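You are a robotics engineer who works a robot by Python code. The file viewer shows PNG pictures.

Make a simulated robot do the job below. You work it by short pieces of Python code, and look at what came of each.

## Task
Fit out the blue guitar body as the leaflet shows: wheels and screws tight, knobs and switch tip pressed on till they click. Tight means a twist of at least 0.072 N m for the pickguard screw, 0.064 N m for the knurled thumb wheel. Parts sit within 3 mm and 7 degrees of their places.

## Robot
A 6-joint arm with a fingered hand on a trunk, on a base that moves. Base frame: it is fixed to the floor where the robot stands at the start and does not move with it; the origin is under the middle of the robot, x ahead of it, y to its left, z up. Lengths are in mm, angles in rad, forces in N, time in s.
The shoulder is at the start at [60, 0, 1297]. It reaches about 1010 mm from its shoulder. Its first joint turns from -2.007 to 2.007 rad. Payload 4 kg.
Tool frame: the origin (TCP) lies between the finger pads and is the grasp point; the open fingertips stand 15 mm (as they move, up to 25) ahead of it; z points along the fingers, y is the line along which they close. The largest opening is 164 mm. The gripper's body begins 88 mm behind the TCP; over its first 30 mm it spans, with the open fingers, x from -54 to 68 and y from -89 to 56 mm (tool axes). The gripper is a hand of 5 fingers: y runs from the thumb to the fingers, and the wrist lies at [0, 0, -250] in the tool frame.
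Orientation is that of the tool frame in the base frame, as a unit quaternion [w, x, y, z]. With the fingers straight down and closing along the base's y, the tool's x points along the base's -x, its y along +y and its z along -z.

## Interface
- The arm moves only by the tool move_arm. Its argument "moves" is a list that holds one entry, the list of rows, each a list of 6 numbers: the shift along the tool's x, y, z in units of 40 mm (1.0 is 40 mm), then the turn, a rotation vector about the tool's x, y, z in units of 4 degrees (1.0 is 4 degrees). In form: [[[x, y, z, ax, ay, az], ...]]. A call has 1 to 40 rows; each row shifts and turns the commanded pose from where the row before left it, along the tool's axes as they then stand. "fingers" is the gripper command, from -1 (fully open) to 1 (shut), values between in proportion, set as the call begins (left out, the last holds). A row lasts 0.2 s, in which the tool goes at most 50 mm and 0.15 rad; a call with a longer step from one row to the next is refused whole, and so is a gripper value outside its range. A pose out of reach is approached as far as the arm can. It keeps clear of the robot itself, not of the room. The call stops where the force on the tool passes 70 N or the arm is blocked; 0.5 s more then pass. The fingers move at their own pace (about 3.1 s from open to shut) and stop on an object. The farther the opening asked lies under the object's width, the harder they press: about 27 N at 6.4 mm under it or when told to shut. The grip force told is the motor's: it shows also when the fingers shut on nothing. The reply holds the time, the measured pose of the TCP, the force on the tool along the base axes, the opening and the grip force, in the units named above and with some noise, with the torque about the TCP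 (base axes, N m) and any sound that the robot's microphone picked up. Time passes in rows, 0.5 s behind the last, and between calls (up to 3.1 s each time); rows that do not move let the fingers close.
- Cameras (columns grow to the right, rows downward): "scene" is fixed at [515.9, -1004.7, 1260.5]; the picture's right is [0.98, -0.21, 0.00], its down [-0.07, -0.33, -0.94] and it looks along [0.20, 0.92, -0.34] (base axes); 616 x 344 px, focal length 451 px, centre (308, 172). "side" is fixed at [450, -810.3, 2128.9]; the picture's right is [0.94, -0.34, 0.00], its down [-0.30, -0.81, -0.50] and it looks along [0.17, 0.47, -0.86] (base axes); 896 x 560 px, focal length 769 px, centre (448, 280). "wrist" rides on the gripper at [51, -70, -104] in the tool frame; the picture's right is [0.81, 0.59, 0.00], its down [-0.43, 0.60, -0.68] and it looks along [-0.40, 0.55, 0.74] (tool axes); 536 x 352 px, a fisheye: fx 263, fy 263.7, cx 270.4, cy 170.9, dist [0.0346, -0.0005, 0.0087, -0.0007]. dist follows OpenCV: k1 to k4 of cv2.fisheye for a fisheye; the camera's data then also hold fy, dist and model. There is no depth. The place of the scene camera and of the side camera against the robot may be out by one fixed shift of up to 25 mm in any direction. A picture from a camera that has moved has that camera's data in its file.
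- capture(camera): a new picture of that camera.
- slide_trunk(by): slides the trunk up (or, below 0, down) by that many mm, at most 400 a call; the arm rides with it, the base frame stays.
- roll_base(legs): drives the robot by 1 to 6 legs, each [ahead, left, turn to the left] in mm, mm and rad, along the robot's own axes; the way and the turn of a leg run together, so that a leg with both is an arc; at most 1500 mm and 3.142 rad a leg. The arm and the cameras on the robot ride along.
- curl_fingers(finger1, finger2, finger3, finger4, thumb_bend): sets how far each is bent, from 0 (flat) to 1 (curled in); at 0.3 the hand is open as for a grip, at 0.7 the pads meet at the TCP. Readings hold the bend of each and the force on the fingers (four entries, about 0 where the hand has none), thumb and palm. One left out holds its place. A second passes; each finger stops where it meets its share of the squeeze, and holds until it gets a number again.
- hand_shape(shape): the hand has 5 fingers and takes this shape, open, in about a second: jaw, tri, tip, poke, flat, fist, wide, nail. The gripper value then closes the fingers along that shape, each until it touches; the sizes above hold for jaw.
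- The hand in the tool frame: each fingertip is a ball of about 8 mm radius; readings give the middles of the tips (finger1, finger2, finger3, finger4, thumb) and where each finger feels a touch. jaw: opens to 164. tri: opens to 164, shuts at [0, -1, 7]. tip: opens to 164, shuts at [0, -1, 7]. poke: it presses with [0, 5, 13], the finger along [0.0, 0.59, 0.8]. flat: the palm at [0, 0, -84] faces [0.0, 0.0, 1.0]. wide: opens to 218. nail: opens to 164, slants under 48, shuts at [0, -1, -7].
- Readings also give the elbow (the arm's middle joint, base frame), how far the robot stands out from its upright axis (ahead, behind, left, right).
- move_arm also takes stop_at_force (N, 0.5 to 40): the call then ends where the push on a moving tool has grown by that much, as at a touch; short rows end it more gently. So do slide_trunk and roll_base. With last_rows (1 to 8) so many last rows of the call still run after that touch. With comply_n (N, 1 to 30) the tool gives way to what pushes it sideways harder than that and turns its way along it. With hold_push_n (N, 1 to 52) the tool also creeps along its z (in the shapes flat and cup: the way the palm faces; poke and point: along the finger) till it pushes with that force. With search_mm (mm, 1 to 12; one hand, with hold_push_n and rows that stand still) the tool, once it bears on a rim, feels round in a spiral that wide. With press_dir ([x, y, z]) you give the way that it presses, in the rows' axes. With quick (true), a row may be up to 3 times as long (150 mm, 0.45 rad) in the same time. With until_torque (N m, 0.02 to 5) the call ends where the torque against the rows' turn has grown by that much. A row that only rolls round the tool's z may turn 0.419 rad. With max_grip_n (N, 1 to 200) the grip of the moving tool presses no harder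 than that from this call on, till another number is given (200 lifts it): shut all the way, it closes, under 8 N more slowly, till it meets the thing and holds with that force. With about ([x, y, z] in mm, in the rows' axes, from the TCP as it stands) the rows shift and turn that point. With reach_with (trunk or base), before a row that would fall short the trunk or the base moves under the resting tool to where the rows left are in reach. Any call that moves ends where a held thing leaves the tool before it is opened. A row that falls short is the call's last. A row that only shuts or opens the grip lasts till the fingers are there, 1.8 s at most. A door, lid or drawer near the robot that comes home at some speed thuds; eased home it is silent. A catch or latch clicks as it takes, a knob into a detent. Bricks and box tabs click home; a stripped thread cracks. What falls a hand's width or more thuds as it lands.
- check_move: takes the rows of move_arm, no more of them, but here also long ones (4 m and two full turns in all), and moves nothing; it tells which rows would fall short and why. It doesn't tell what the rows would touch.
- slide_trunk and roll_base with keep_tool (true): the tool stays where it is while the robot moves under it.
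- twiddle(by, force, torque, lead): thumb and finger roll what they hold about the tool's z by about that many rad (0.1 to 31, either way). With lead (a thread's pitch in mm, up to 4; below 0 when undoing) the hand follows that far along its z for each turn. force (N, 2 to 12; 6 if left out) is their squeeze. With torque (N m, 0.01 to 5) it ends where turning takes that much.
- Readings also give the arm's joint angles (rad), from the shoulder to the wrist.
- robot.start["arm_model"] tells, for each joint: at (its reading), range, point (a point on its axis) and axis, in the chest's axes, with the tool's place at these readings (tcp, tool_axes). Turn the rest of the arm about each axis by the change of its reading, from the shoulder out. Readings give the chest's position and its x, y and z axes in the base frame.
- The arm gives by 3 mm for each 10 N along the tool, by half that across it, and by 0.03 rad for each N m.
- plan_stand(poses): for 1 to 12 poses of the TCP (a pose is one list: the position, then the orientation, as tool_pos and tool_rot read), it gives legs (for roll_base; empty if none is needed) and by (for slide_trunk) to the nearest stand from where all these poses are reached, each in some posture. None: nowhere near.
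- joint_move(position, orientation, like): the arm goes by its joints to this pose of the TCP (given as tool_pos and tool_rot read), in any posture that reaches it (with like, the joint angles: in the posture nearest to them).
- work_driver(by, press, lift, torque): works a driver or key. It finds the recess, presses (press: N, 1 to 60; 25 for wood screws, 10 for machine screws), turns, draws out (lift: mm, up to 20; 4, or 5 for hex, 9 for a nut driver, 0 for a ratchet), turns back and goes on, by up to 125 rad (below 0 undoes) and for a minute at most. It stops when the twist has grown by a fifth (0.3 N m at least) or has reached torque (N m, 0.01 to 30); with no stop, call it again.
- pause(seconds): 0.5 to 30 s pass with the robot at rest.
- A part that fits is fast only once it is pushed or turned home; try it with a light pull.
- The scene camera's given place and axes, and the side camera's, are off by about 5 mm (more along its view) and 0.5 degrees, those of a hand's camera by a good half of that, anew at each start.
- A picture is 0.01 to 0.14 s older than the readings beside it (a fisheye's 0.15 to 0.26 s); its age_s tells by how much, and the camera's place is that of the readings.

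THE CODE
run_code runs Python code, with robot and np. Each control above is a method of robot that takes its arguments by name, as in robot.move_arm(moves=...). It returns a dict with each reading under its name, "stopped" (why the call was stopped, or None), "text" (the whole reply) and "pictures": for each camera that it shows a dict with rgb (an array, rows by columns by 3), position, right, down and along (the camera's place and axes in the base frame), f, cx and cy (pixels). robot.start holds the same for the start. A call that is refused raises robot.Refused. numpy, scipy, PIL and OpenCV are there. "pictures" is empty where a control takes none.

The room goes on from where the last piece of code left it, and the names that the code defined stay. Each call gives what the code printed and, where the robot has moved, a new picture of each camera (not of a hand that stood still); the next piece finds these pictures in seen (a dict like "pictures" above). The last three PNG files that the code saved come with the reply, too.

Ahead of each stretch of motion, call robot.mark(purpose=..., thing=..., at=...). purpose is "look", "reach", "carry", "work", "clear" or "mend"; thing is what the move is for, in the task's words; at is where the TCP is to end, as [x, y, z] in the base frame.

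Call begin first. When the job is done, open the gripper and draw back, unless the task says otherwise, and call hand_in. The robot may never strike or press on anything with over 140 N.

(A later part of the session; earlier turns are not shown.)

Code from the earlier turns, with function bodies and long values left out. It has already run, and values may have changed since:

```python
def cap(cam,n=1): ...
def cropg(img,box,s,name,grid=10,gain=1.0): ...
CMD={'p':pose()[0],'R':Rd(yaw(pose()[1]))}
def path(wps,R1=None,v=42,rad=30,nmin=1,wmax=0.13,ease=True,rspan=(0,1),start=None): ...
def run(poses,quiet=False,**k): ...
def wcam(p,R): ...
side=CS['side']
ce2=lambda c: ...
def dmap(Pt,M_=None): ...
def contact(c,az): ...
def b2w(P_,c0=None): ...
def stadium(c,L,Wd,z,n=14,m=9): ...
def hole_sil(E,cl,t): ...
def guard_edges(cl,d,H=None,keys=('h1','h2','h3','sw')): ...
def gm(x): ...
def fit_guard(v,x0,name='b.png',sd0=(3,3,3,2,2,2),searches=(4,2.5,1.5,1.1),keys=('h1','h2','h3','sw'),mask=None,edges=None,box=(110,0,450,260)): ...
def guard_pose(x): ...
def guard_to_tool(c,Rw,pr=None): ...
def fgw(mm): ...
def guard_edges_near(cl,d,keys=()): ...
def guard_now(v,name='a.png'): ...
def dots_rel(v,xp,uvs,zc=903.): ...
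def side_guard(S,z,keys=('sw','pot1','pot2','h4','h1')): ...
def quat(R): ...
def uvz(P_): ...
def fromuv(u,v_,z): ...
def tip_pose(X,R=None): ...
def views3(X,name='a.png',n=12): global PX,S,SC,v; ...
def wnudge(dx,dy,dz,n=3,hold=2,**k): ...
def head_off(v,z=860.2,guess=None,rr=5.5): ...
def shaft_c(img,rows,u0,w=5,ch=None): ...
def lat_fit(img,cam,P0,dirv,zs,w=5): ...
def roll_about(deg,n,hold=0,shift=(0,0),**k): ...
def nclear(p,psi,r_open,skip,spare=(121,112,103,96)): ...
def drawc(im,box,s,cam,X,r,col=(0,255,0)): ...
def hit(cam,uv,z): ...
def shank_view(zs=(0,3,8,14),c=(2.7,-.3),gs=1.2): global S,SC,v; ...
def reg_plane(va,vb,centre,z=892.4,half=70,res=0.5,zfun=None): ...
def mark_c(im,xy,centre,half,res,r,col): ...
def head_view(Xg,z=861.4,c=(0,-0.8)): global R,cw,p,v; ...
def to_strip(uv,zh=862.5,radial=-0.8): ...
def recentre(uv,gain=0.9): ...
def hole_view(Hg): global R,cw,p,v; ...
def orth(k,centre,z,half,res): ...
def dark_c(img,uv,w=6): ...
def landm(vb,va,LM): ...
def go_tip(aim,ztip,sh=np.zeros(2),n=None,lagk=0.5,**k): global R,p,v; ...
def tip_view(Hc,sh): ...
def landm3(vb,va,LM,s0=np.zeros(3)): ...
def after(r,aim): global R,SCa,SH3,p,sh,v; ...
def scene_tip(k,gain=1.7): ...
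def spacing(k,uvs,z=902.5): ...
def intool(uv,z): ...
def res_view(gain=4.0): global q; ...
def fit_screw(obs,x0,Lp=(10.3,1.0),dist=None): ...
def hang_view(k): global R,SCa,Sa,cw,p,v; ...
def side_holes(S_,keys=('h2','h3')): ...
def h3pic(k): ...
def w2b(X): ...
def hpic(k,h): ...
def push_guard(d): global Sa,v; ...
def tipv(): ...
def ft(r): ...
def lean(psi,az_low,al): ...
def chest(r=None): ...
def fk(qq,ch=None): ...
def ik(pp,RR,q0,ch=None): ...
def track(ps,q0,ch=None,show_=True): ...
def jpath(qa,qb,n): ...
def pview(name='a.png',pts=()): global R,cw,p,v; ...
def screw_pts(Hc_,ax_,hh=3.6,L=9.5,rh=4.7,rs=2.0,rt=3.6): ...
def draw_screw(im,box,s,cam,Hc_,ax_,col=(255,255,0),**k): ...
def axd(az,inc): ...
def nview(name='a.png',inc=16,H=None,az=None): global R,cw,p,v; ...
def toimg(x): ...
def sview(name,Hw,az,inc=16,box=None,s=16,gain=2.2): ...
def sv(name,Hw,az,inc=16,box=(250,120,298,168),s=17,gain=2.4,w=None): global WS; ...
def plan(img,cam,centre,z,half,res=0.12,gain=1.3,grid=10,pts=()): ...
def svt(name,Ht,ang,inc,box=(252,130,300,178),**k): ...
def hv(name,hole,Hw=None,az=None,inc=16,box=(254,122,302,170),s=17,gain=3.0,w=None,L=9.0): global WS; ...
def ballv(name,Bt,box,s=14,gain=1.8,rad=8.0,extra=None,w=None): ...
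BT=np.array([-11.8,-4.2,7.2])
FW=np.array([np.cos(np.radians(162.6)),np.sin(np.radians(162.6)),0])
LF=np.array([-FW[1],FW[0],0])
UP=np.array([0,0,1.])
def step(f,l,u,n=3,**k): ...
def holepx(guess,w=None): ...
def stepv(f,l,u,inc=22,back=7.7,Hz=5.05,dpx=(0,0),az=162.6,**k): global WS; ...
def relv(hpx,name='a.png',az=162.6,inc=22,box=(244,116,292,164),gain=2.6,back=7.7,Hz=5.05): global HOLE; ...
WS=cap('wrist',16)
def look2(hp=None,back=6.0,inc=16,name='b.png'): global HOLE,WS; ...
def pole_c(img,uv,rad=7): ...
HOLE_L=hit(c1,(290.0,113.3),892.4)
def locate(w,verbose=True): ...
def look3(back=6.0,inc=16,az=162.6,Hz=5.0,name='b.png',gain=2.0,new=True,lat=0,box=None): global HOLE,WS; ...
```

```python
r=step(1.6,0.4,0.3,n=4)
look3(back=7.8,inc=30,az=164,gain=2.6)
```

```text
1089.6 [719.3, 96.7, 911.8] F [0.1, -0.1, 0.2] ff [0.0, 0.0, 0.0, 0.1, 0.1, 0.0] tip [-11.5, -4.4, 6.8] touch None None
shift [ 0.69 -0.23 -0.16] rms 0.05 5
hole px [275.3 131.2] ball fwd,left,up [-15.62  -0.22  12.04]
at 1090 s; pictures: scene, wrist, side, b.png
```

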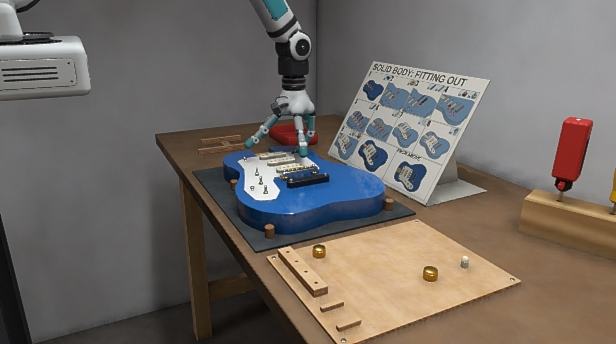

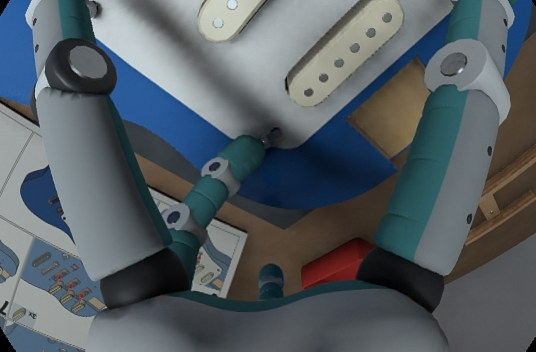

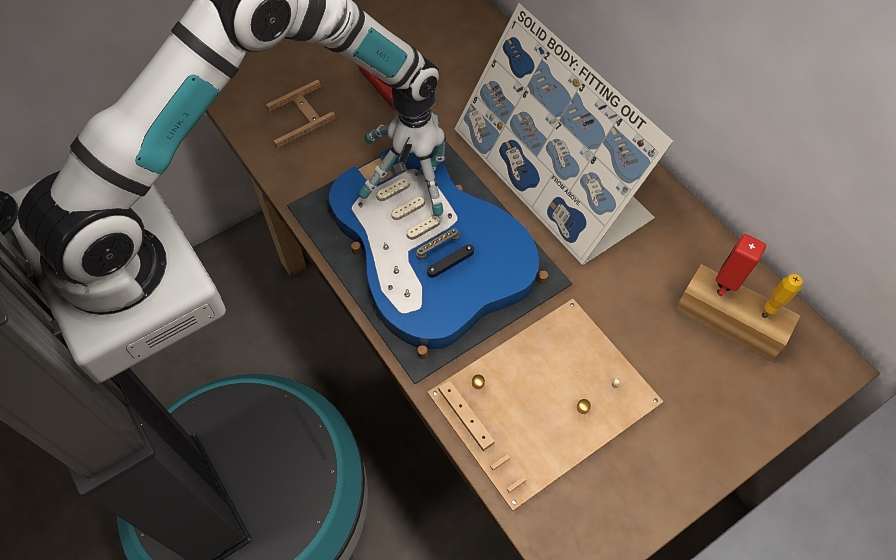

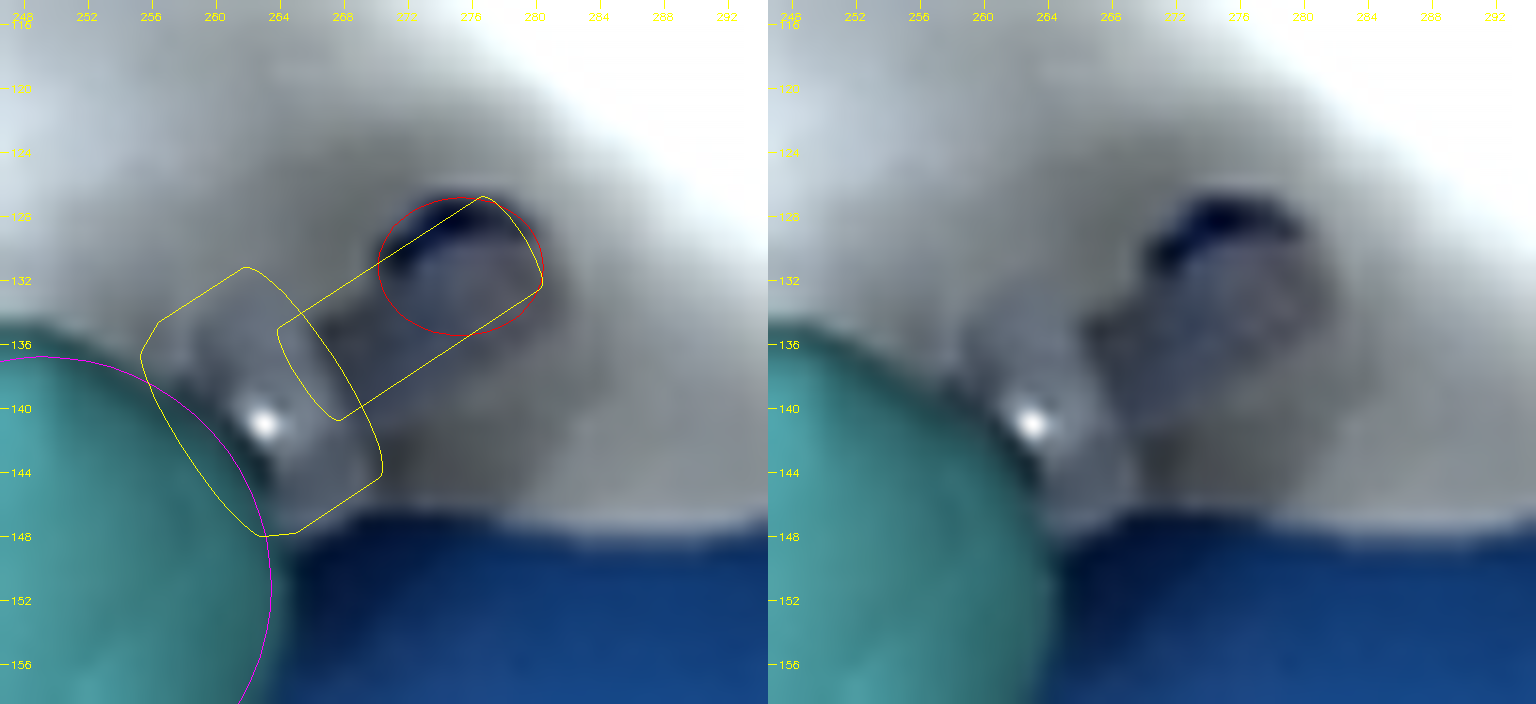

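```python
look3(back=7.7,inc=16,az=164,gain=2.6,new=False,name='a.png')
look3(back=7.7,inc=22,az=164,gain=2.6,new=False,name='b.png',Hz=5.3)
Sn=cap('side',10)
uu=np.asarray(side.proj(np.array([HOLE_L])))[0,:2]; print(uu)
cropg(Sn['f32'],(int(uu[0])-15,int(uu[1])-15,int(uu[0])+15,int(uu[1])+15),24,'c.png',grid=5)
```

```text
shift [ 0.69 -0.23 -0.16] rms 0.05 5
hole px [275.3 131.2] ball fwd,left,up [-15.62  -0.22  12.04]
shift [ 0.69 -0.23 -0.16] rms 0.05 5
hole px [275.3 131.2] ball fwd,left,up [-15.62  -0.22  12.04]
[416.56 174.81]
at 1090 s; pictures: a.png, b.png, c.png
```

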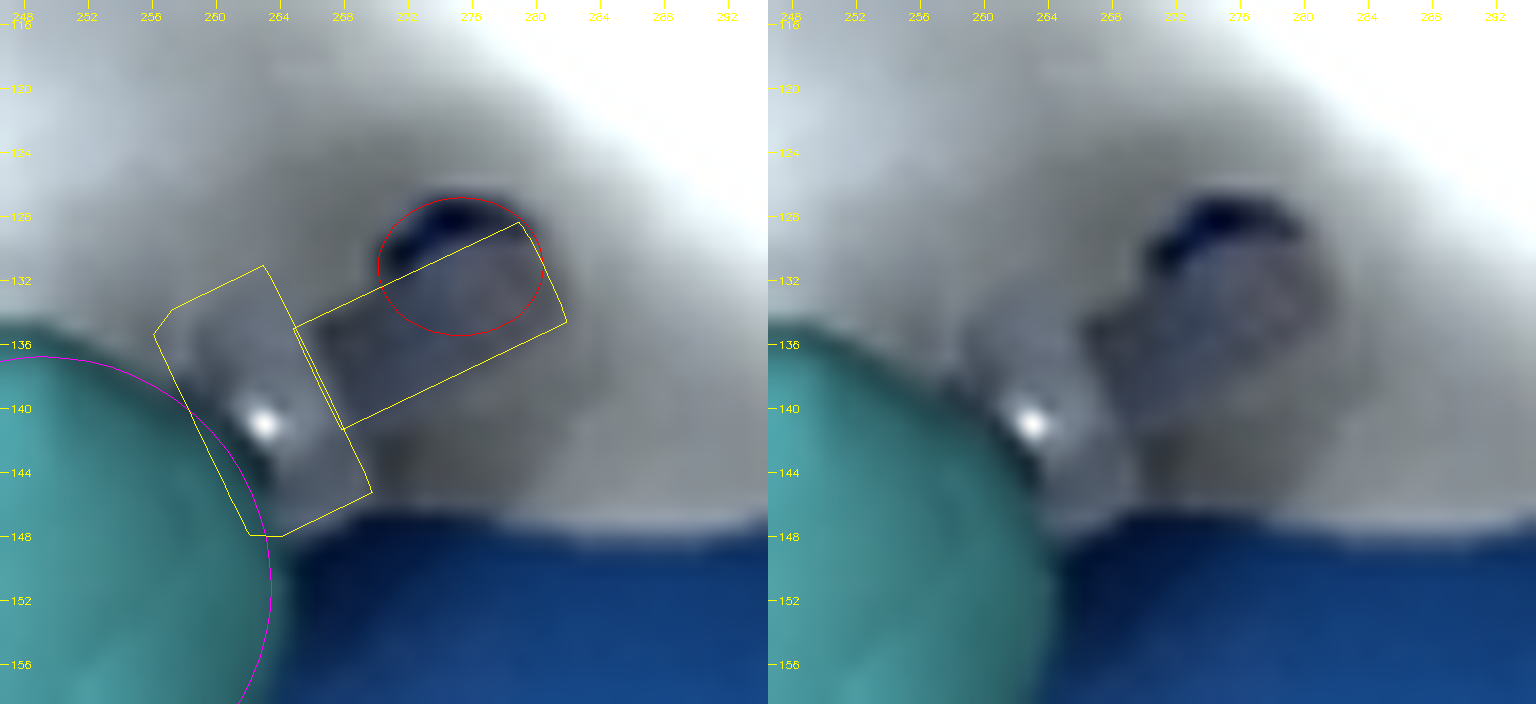

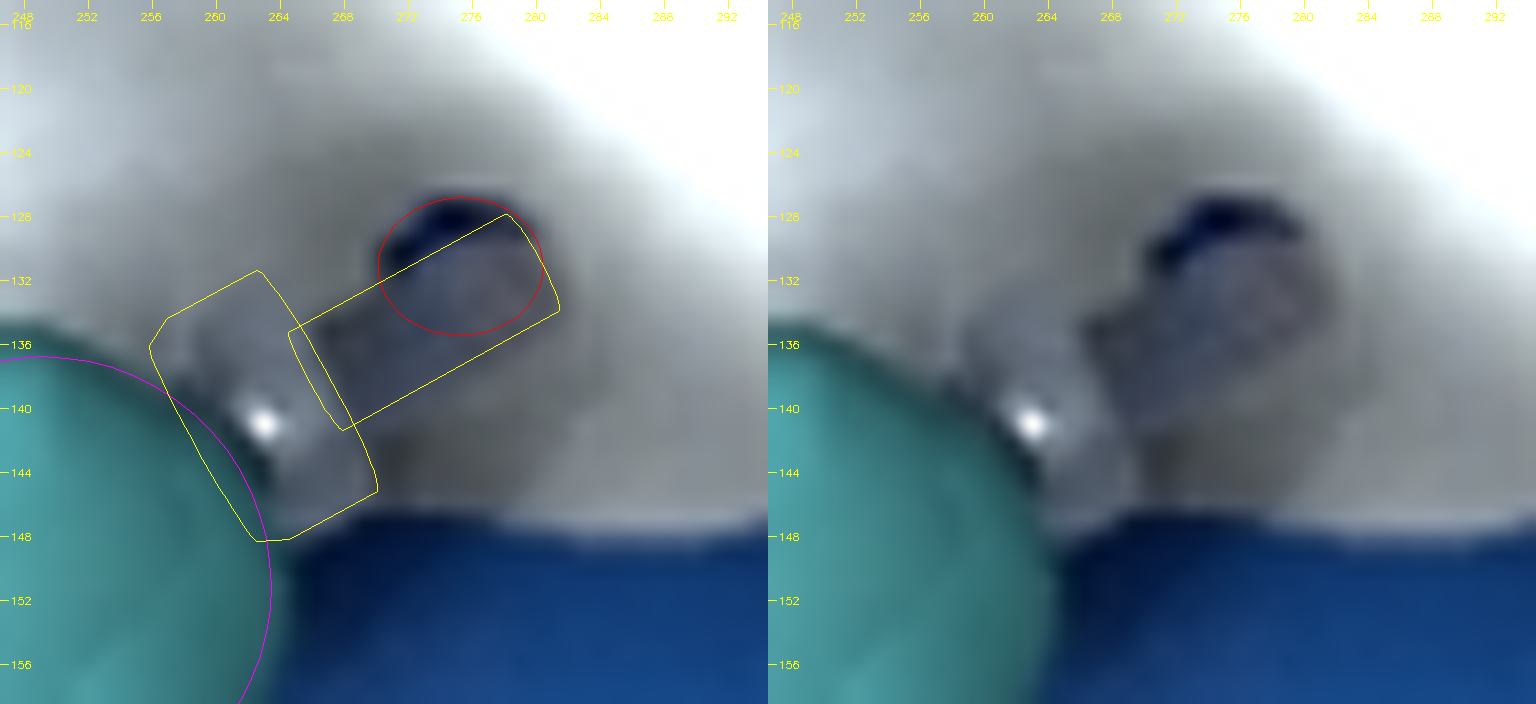

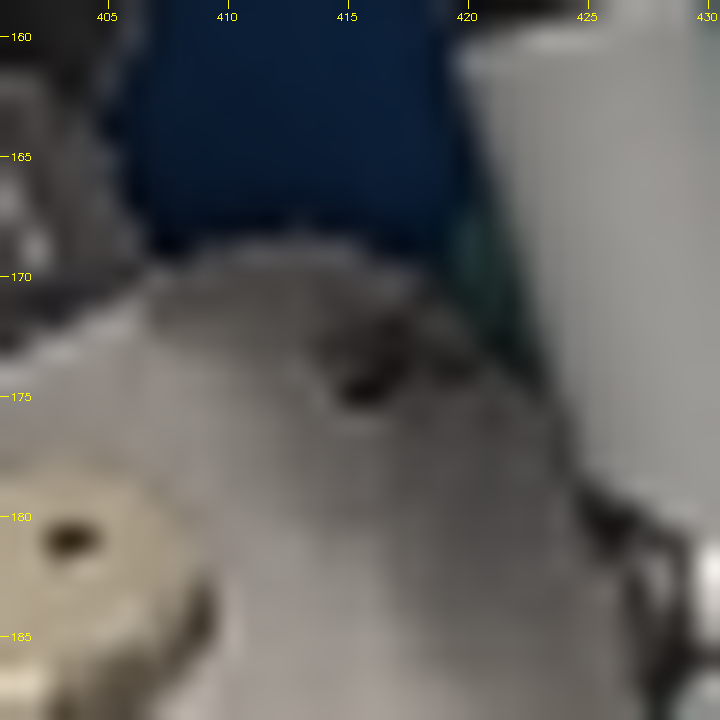

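```python
robot.mark(purpose='mend',thing='pickguard screw',at=[700.0,103.0,909.0])
p0=CMD['p'].copy()
r=run([(p0-1.0*FW+1.5*UP,CMD['R']),(p0-1.2*FW+5*UP,CMD['R']),(p0+0*FW+9.5*UP,CMD['R'])],quiet=True)
look3(back=7.7,inc=18,az=164,gain=2.2)
```

```text
shift [ 1.85  0.46 -0.67] rms 0.11 5
hole px [273.9 124. ] ball fwd,left,up [-14.75   0.17  20.93]
at 1091 s; pictures: scene, wrist, side, b.png
```

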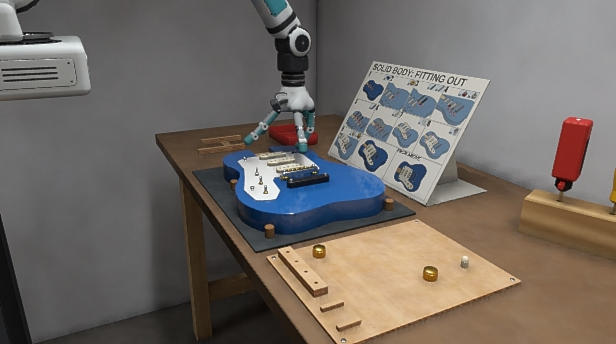

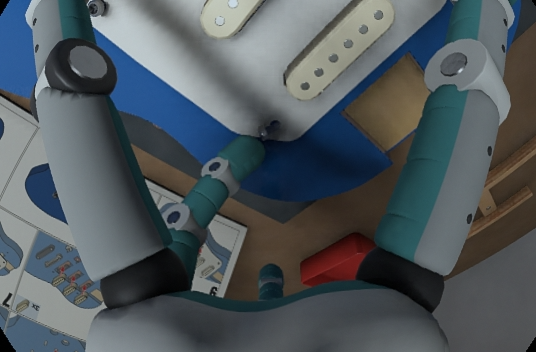

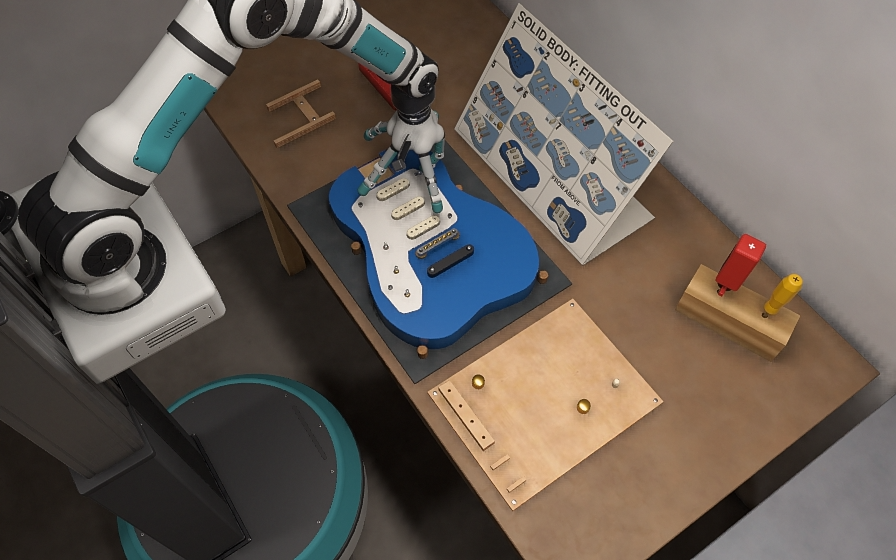

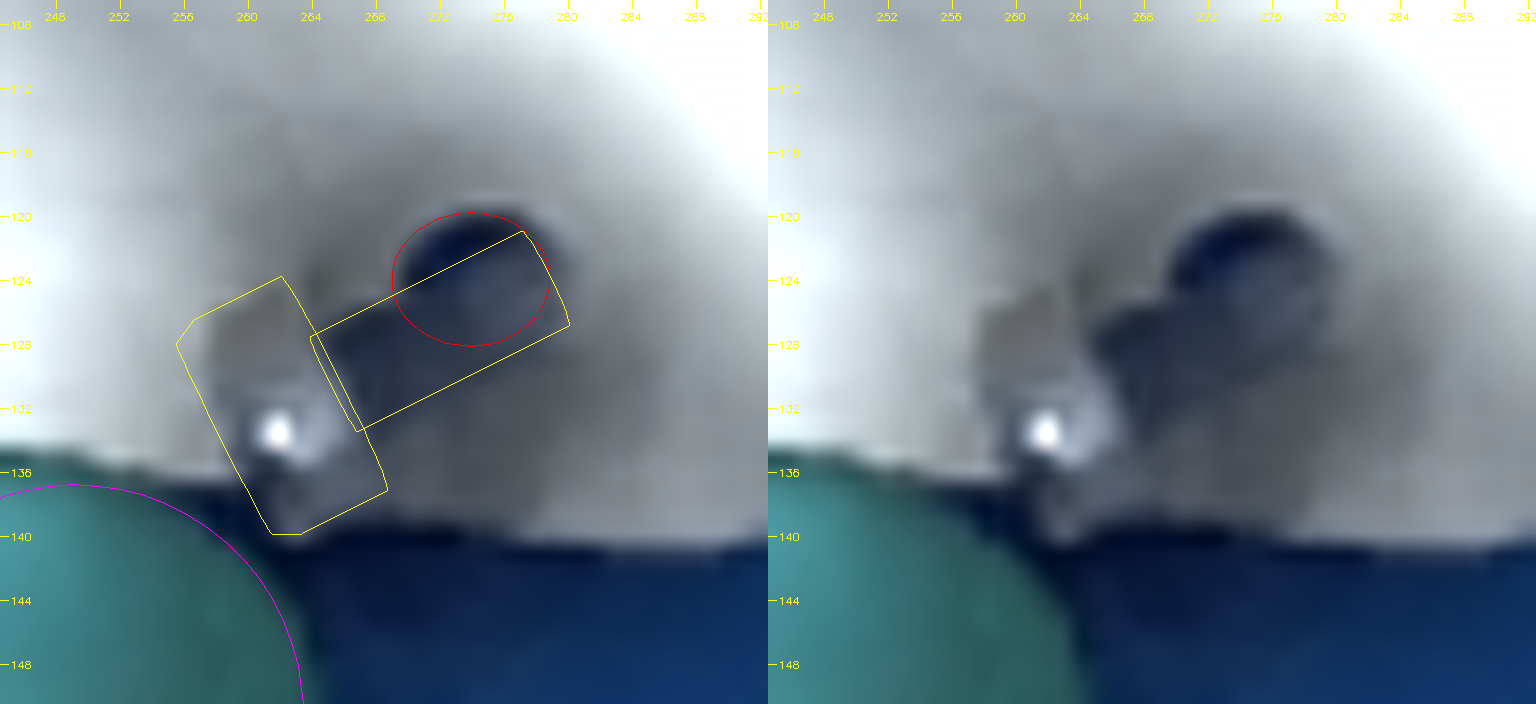

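```python
def ballrel(new=True):
    global WS
    if new: WS=cap('wrist',10)
    pt,R=locate(WS,False); B=pt+R@BT-HOLE_L
    v=np.array([B@FW,B@LF,B[2]]); print('ball',np.round(v,2)); return v
v=ballrel(False)
p0=CMD['p'].copy()
def rel(f,l,u): return p0+(f-v[0])*FW+(l-v[1])*LF+(u-v[2])*UP
ps=path([rel(9.5,0,21),rel(9.5,0,11.0)],v=8,rad=3)
r=run(ps,quiet=True,stop_at_force=3); print(r['finger forces'],r['stopped'])
v=ballrel()
```

```text
ball [-14.75   0.17  20.93]
[0.0, 0.0, 0.0, 0.0, 0.0, 0.1] None
ball [ 9.81 -0.58 11.29]
at 1093 s; pictures: scene, wrist, side
```

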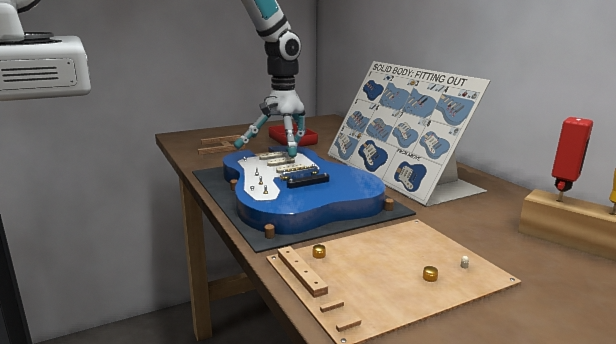

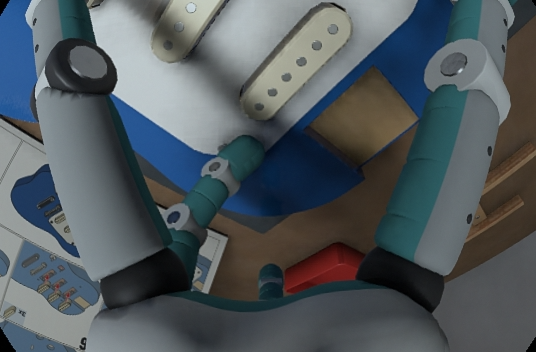

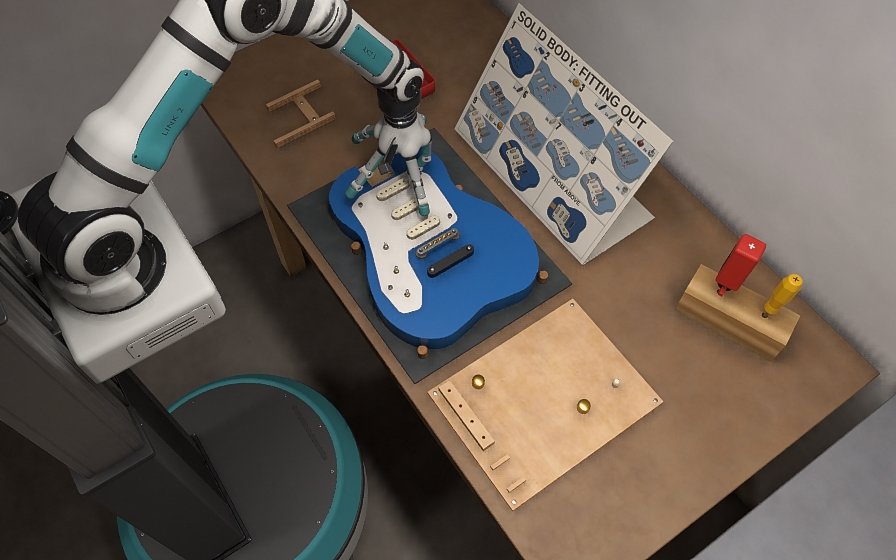

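```python
r=step(-5.0,0.3,-1.6,n=5,stop_at_force=3)
v=ballrel()
```

```text
1094.2 [699.9, 102.0, 909.7] F [0.4, -0.3, 0.2] ff [0.0, 0.1, 0.1, 0.2, 0.1, 0.0] tip [-11.5, -4.4, 6.8] touch None None
ball [4.87 0.6  9.84]
at 1094 s; pictures: scene, wrist, side
```

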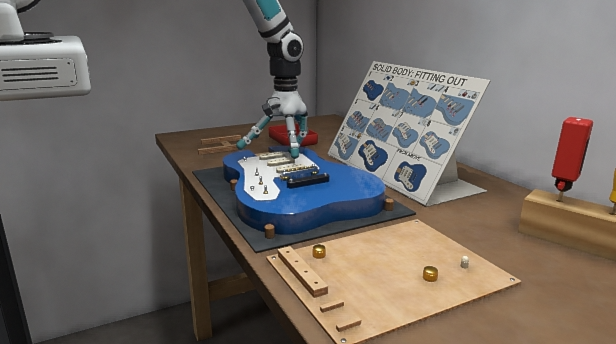

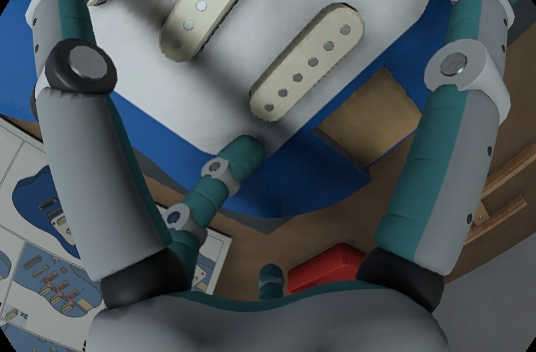

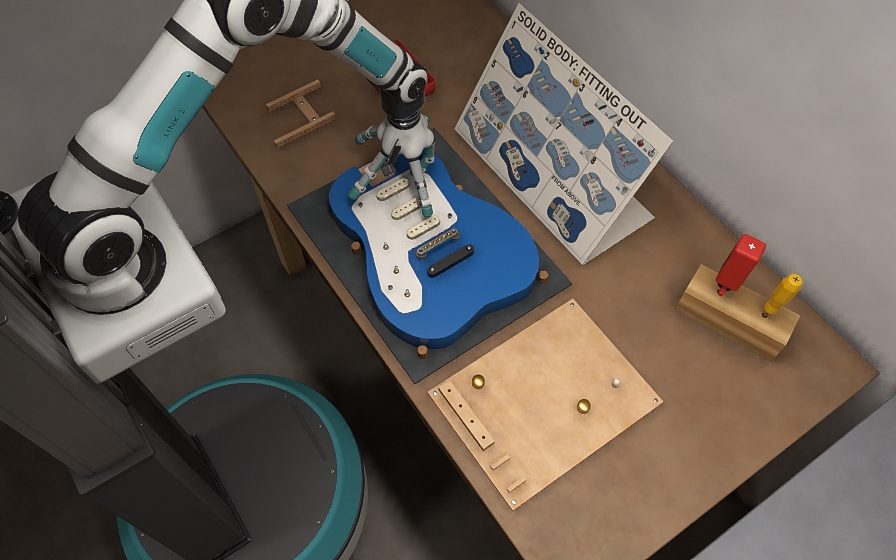

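```python
p0=CMD['p'].copy()
ps=[(p0-0.8*FW,CMD['R']),(p0-0.8*FW,CMD['R'])]+path([rel(6.0,0.3,22),rel(-18.5,-0.2,22),rel(-18.5,-0.2,17.0)],v=8,rad=4,start=(p0-0.8*FW,CMD['R']))
r=run(ps,quiet=True,stop_at_force=3); print(r['finger forces'],r['stopped'])
look3(back=8.9,inc=25,az=164,gain=2.4)
```

```text
[0.1, 0.0, 0.0, 0.1, 0.1, 0.1] None
shift [ 1.52  0.4  -0.04] rms 0.07 5
hole px [280.6 122.9] ball fwd,left,up [-19.42  -1.23  17.63]
at 1097 s; pictures: scene, wrist, side, b.png
```

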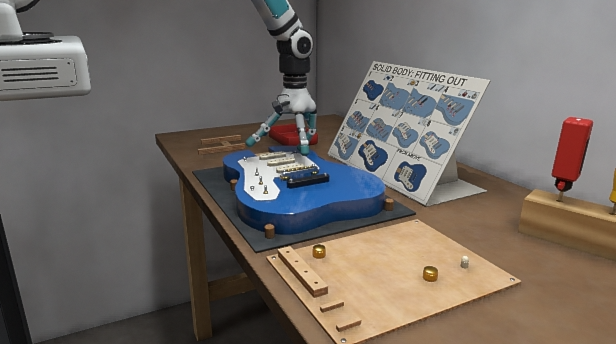

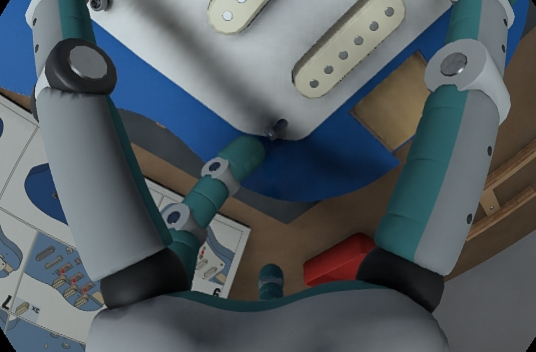

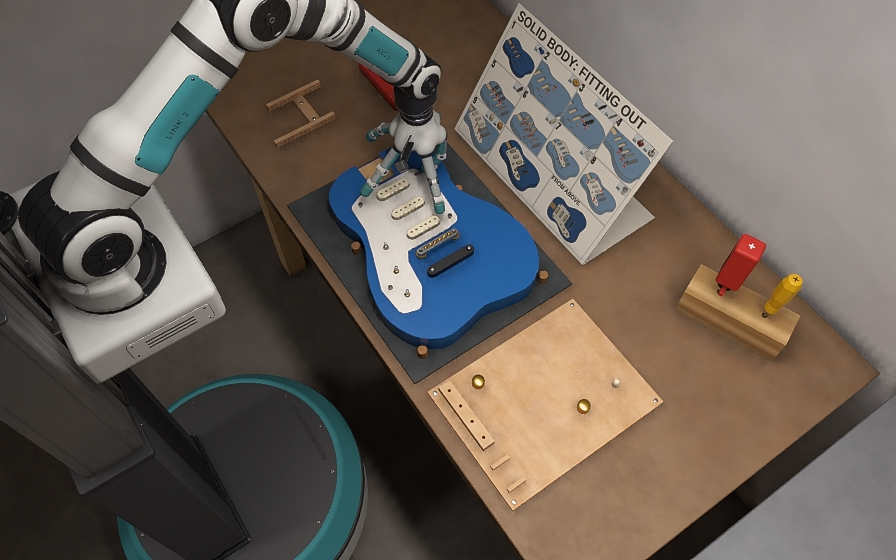

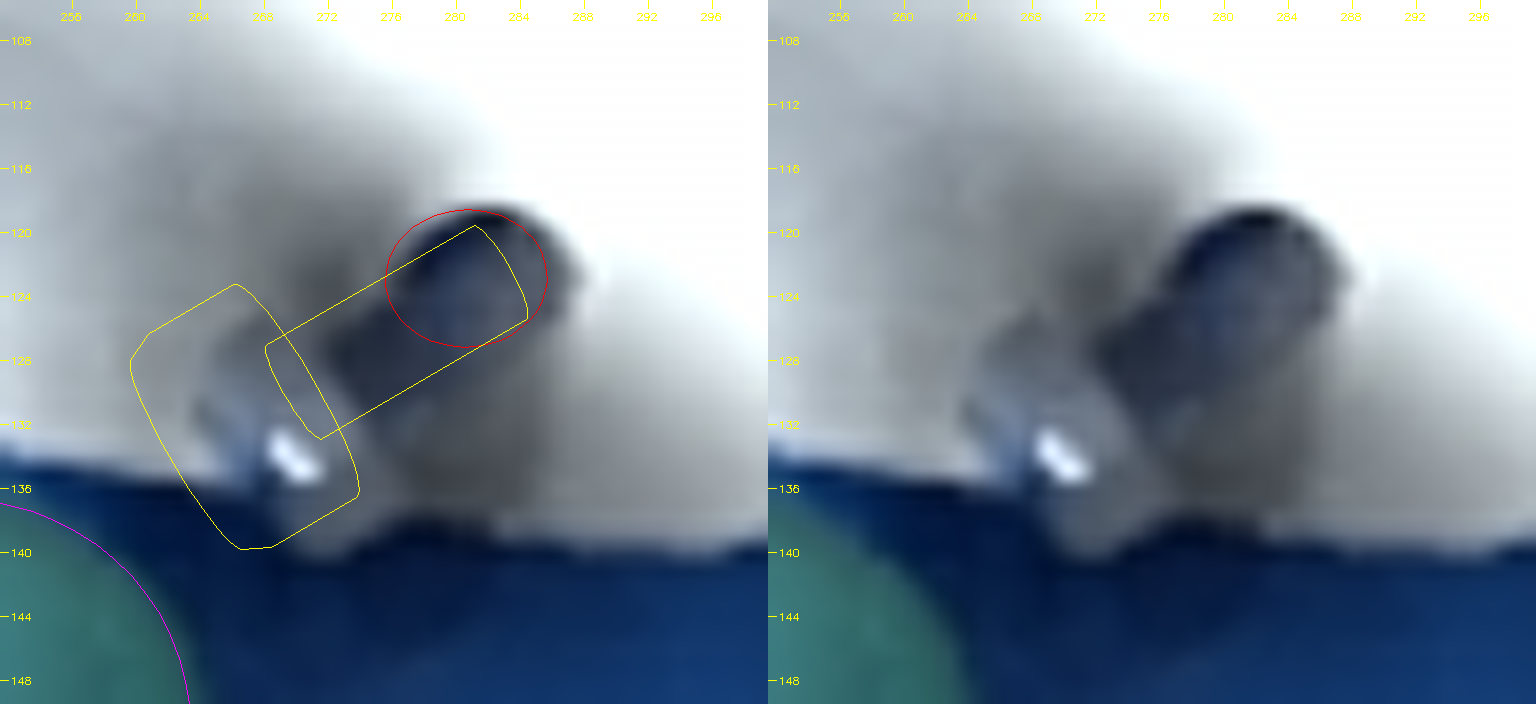

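```python
pt,R=locate(WS,False)
H_new=hit(wcam(pt,R),(281.7,122.8),892.4); print(H_new-HOLE_L)
HOLE_L0=HOLE_L.copy(); HOLE_L=H_new
look3(back=8.4,inc=27,az=173,gain=2.4,new=False,name='a.png')
look3(back=8.0,inc=30,az=177,gain=2.4,new=False,name='b.png')
```

```text
[-0.57  0.31  0.  ]
shift [ 1.52  0.4  -0.04] rms 0.07 5
hole px [281.7 122.8] ball fwd,left,up [-20.05  -1.1   17.63]
shift [ 1.52  0.4  -0.04] rms 0.07 5
hole px [281.7 122.8] ball fwd,left,up [-20.05  -1.1   17.63]
at 1097 s; pictures: a.png, b.png
```

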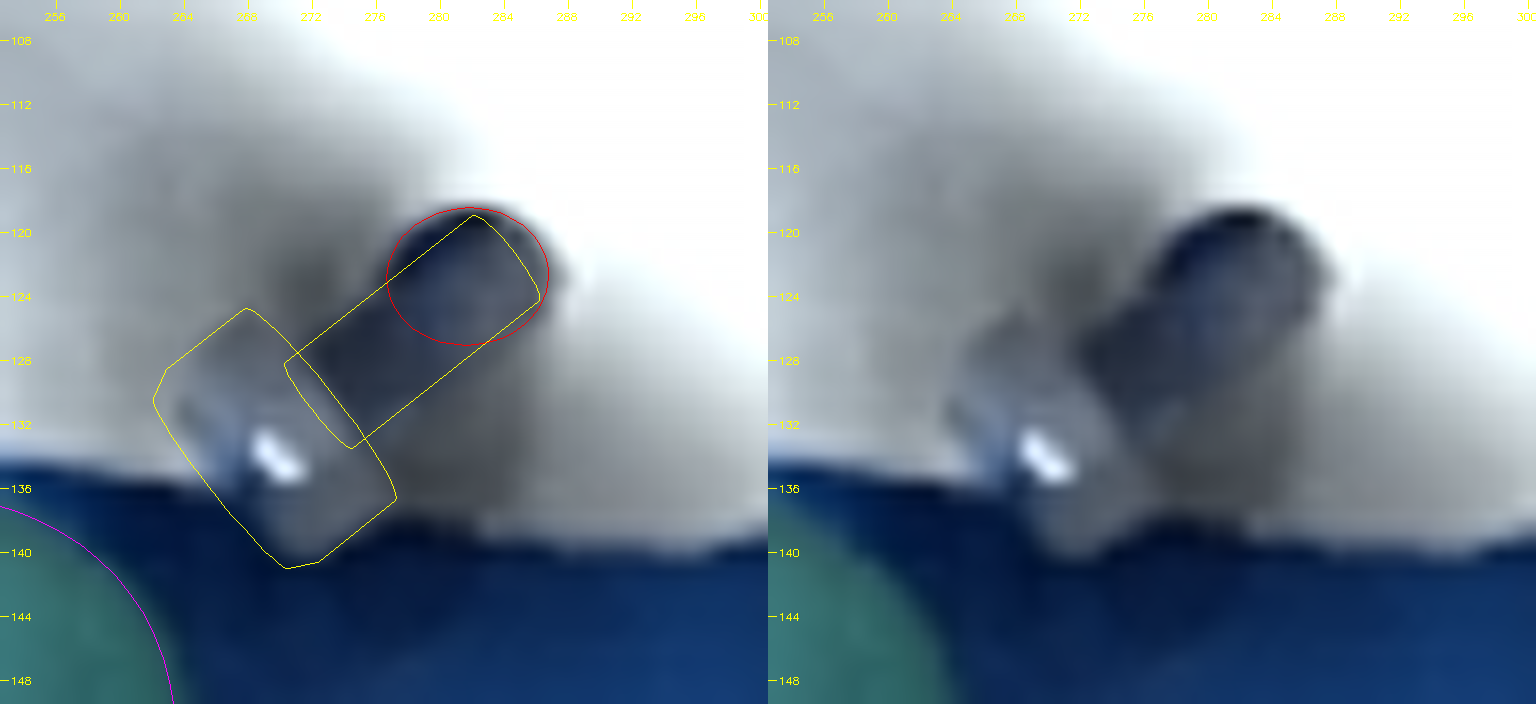

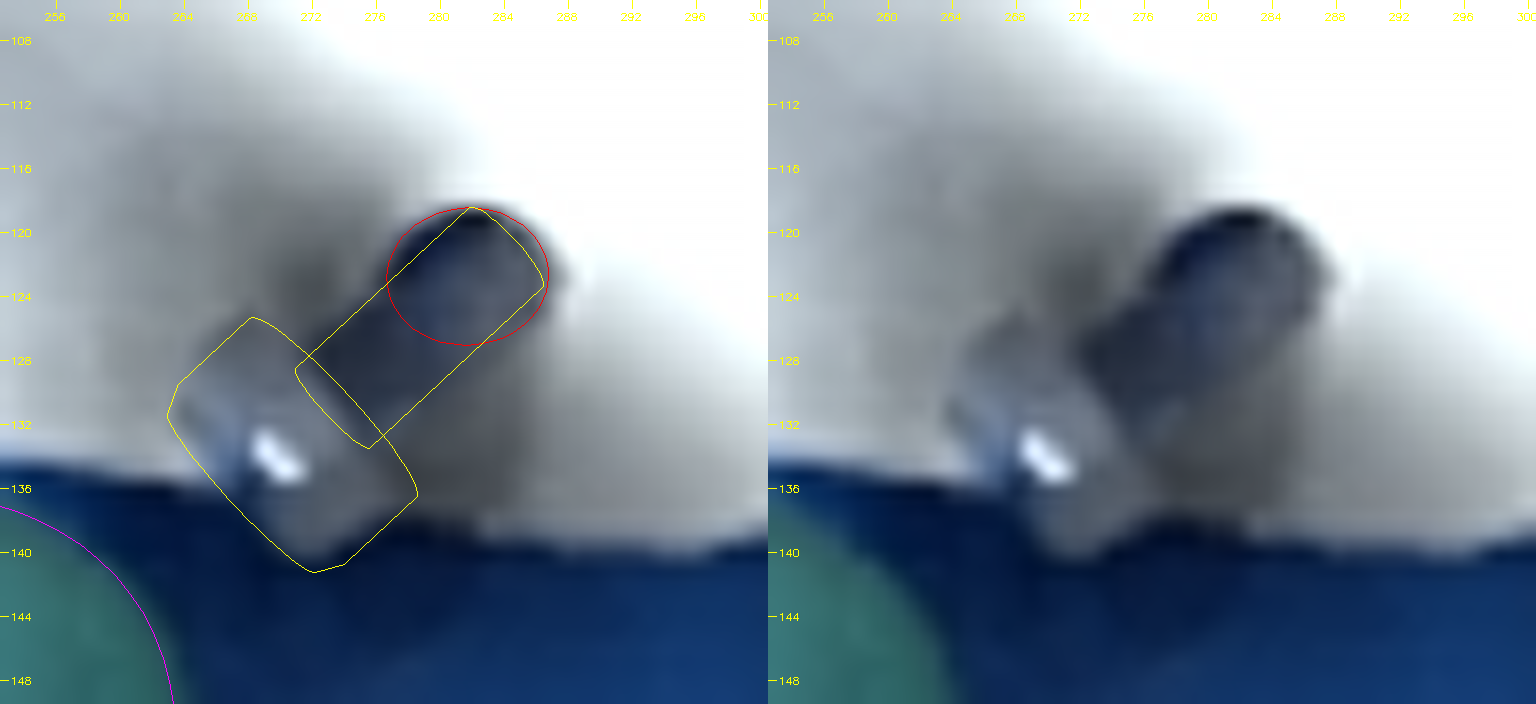

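```python
AZ=171
FW=np.array([np.cos(np.radians(AZ)),np.sin(np.radians(AZ)),0]); LF=np.array([-FW[1],FW[0],0])
robot.mark(purpose='work',thing='pickguard screw',at=[712.0,99.0,918.0])
v=ballrel(False)
r=step(-15.9-v[0],-v[1],16.0-v[2],n=4)
look3(back=8.3,inc=24,az=AZ,gain=2.4)
```

```text
ball [-20.     1.84  17.63]
1098.0 [718.6, 98.3, 915.9] F [-0.8, -0.1, -0.8] ff [0.0, 0.0, 0.1, 0.0, 0.0, 0.0] tip [-11.5, -4.4, 6.8] touch None None
shift [ 1.63 -0.56 -0.37] rms 0.09 5
hole px [275.3 125.8] ball fwd,left,up [-16.12   0.99  15.9 ]
at 1098 s; pictures: scene, wrist, side, b.png
```

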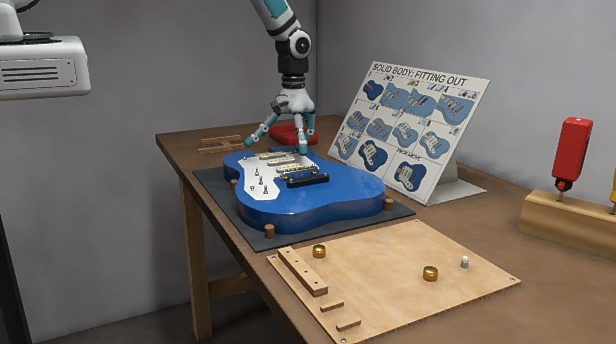

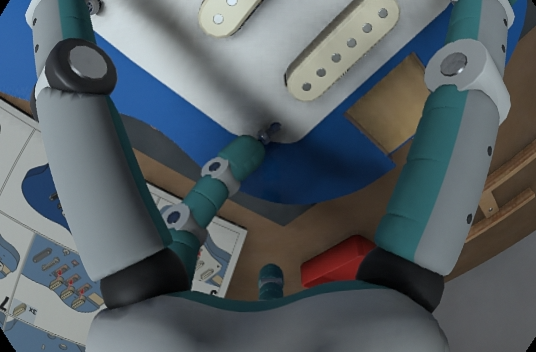

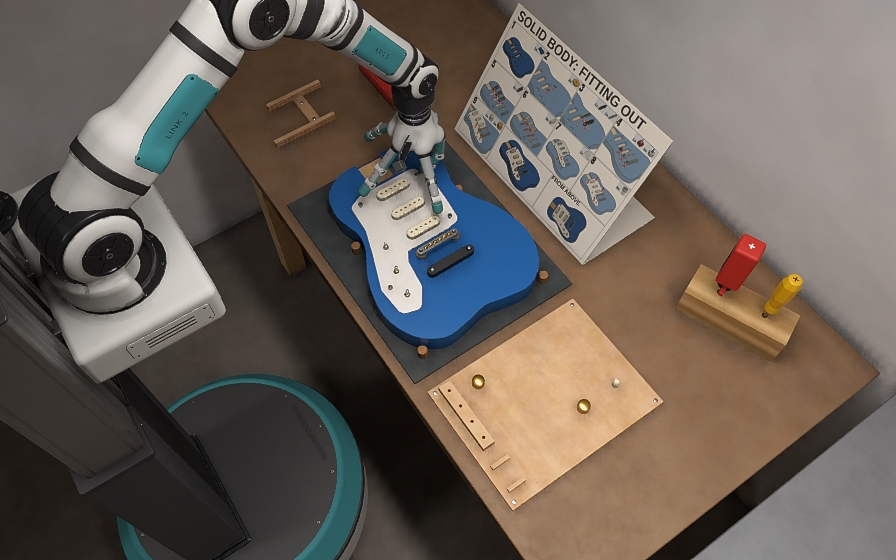

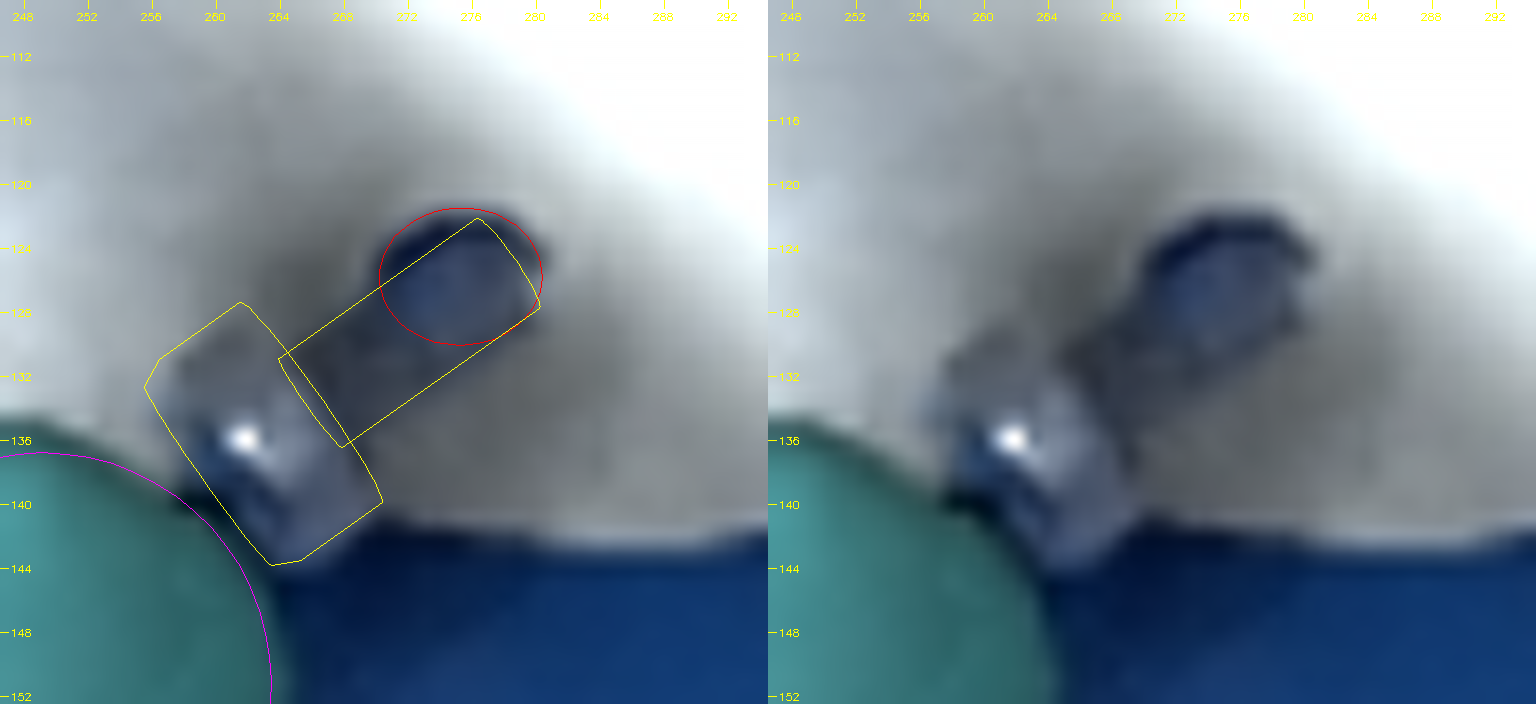

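```python
r=step(1.5,-0.9,-1.1,n=3)
look3(back=8.3,inc=22,az=AZ,gain=2.4)
```

```text
1098.8 [717.9, 100.3, 915.9] F [-0.6, -0.3, 0.4] ff [0.0, 0.1, 0.1, 0.0, 0.0, 0.1] tip [-11.5, -4.4, 6.8] touch None None
shift [ 1.16 -0.86 -0.45] rms 0.1 5
hole px [272.  124.9] ball fwd,left,up [-14.72  -0.51  15.84]
at 1099 s; pictures: scene, wrist, side, b.png
```

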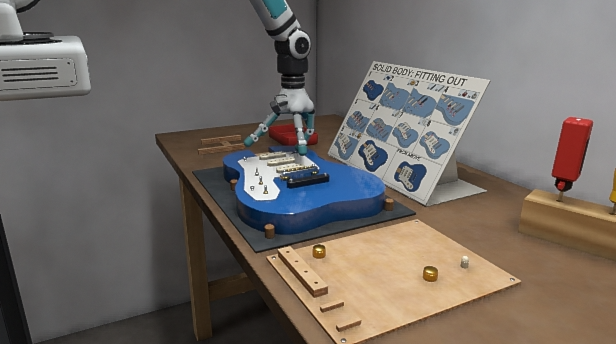

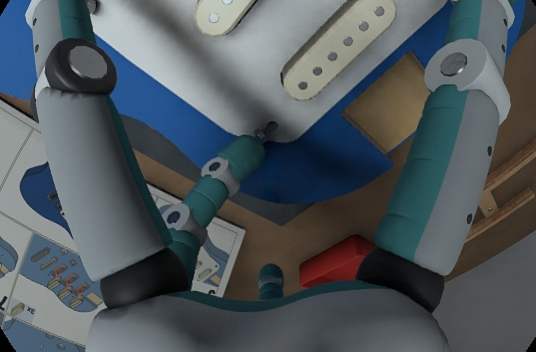

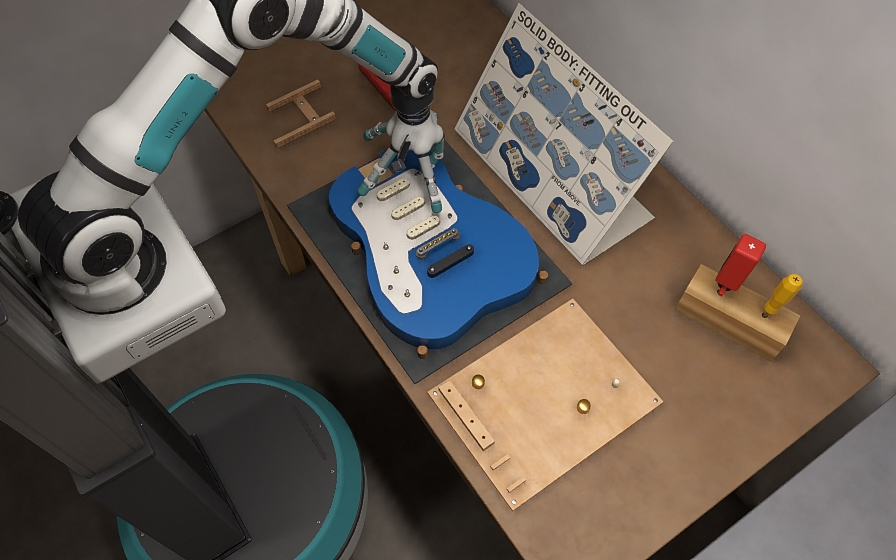

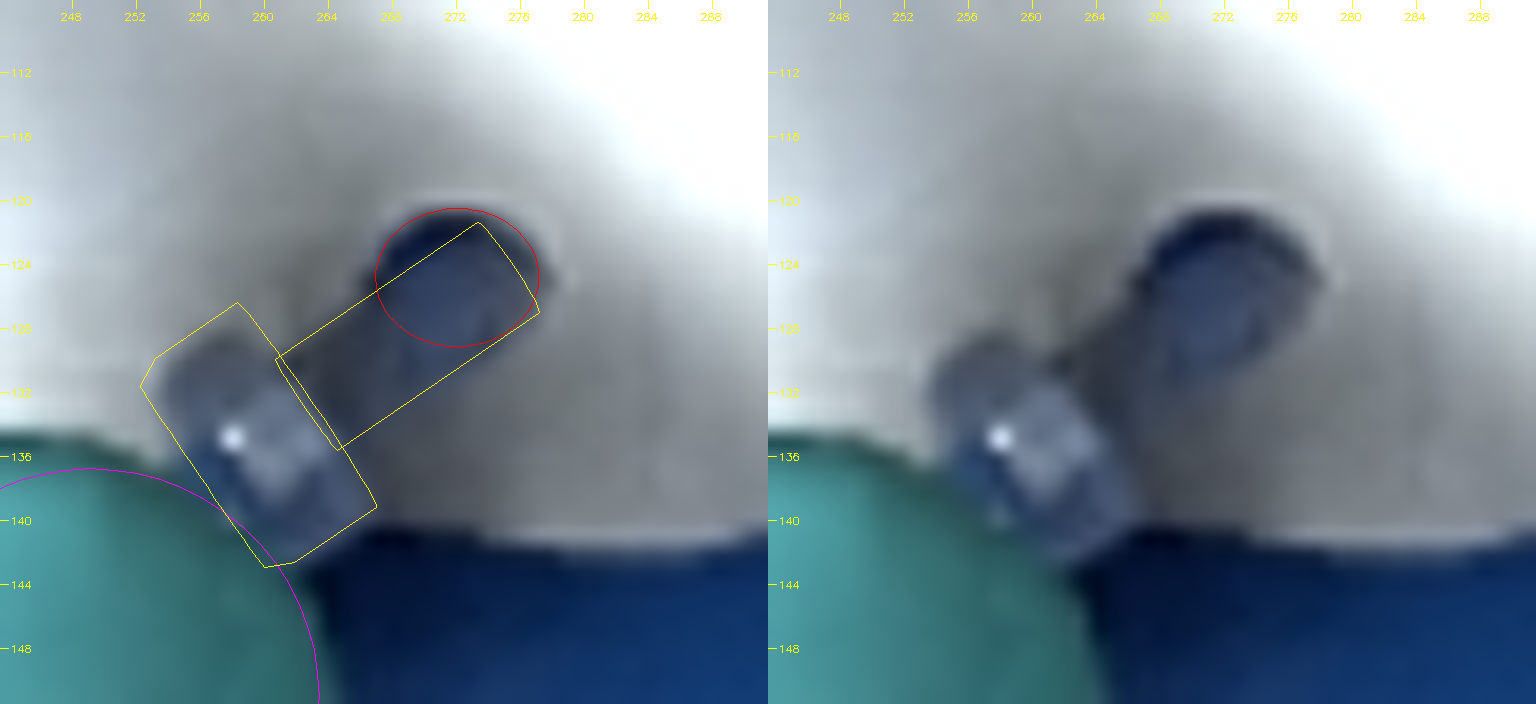

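```python
r=step(0.5,0.2,-1.2,n=3)
look3(back=8.3,inc=22,az=AZ,gain=2.4)
```

```text
1099.9 [716.9, 99.5, 912.6] F [1.3, 0.6, 0.3] ff [0.1, 0.0, 0.1, 0.1, 0.0, 0.1] tip [-11.5, -4.4, 6.8] touch None None
shift [ 1.56 -0.05 -0.03] rms 0.05 5
hole px [271.2 128. ] ball fwd,left,up [-14.1   -0.43  12.94]
at 1100 s; pictures: scene, wrist, side, b.png
```

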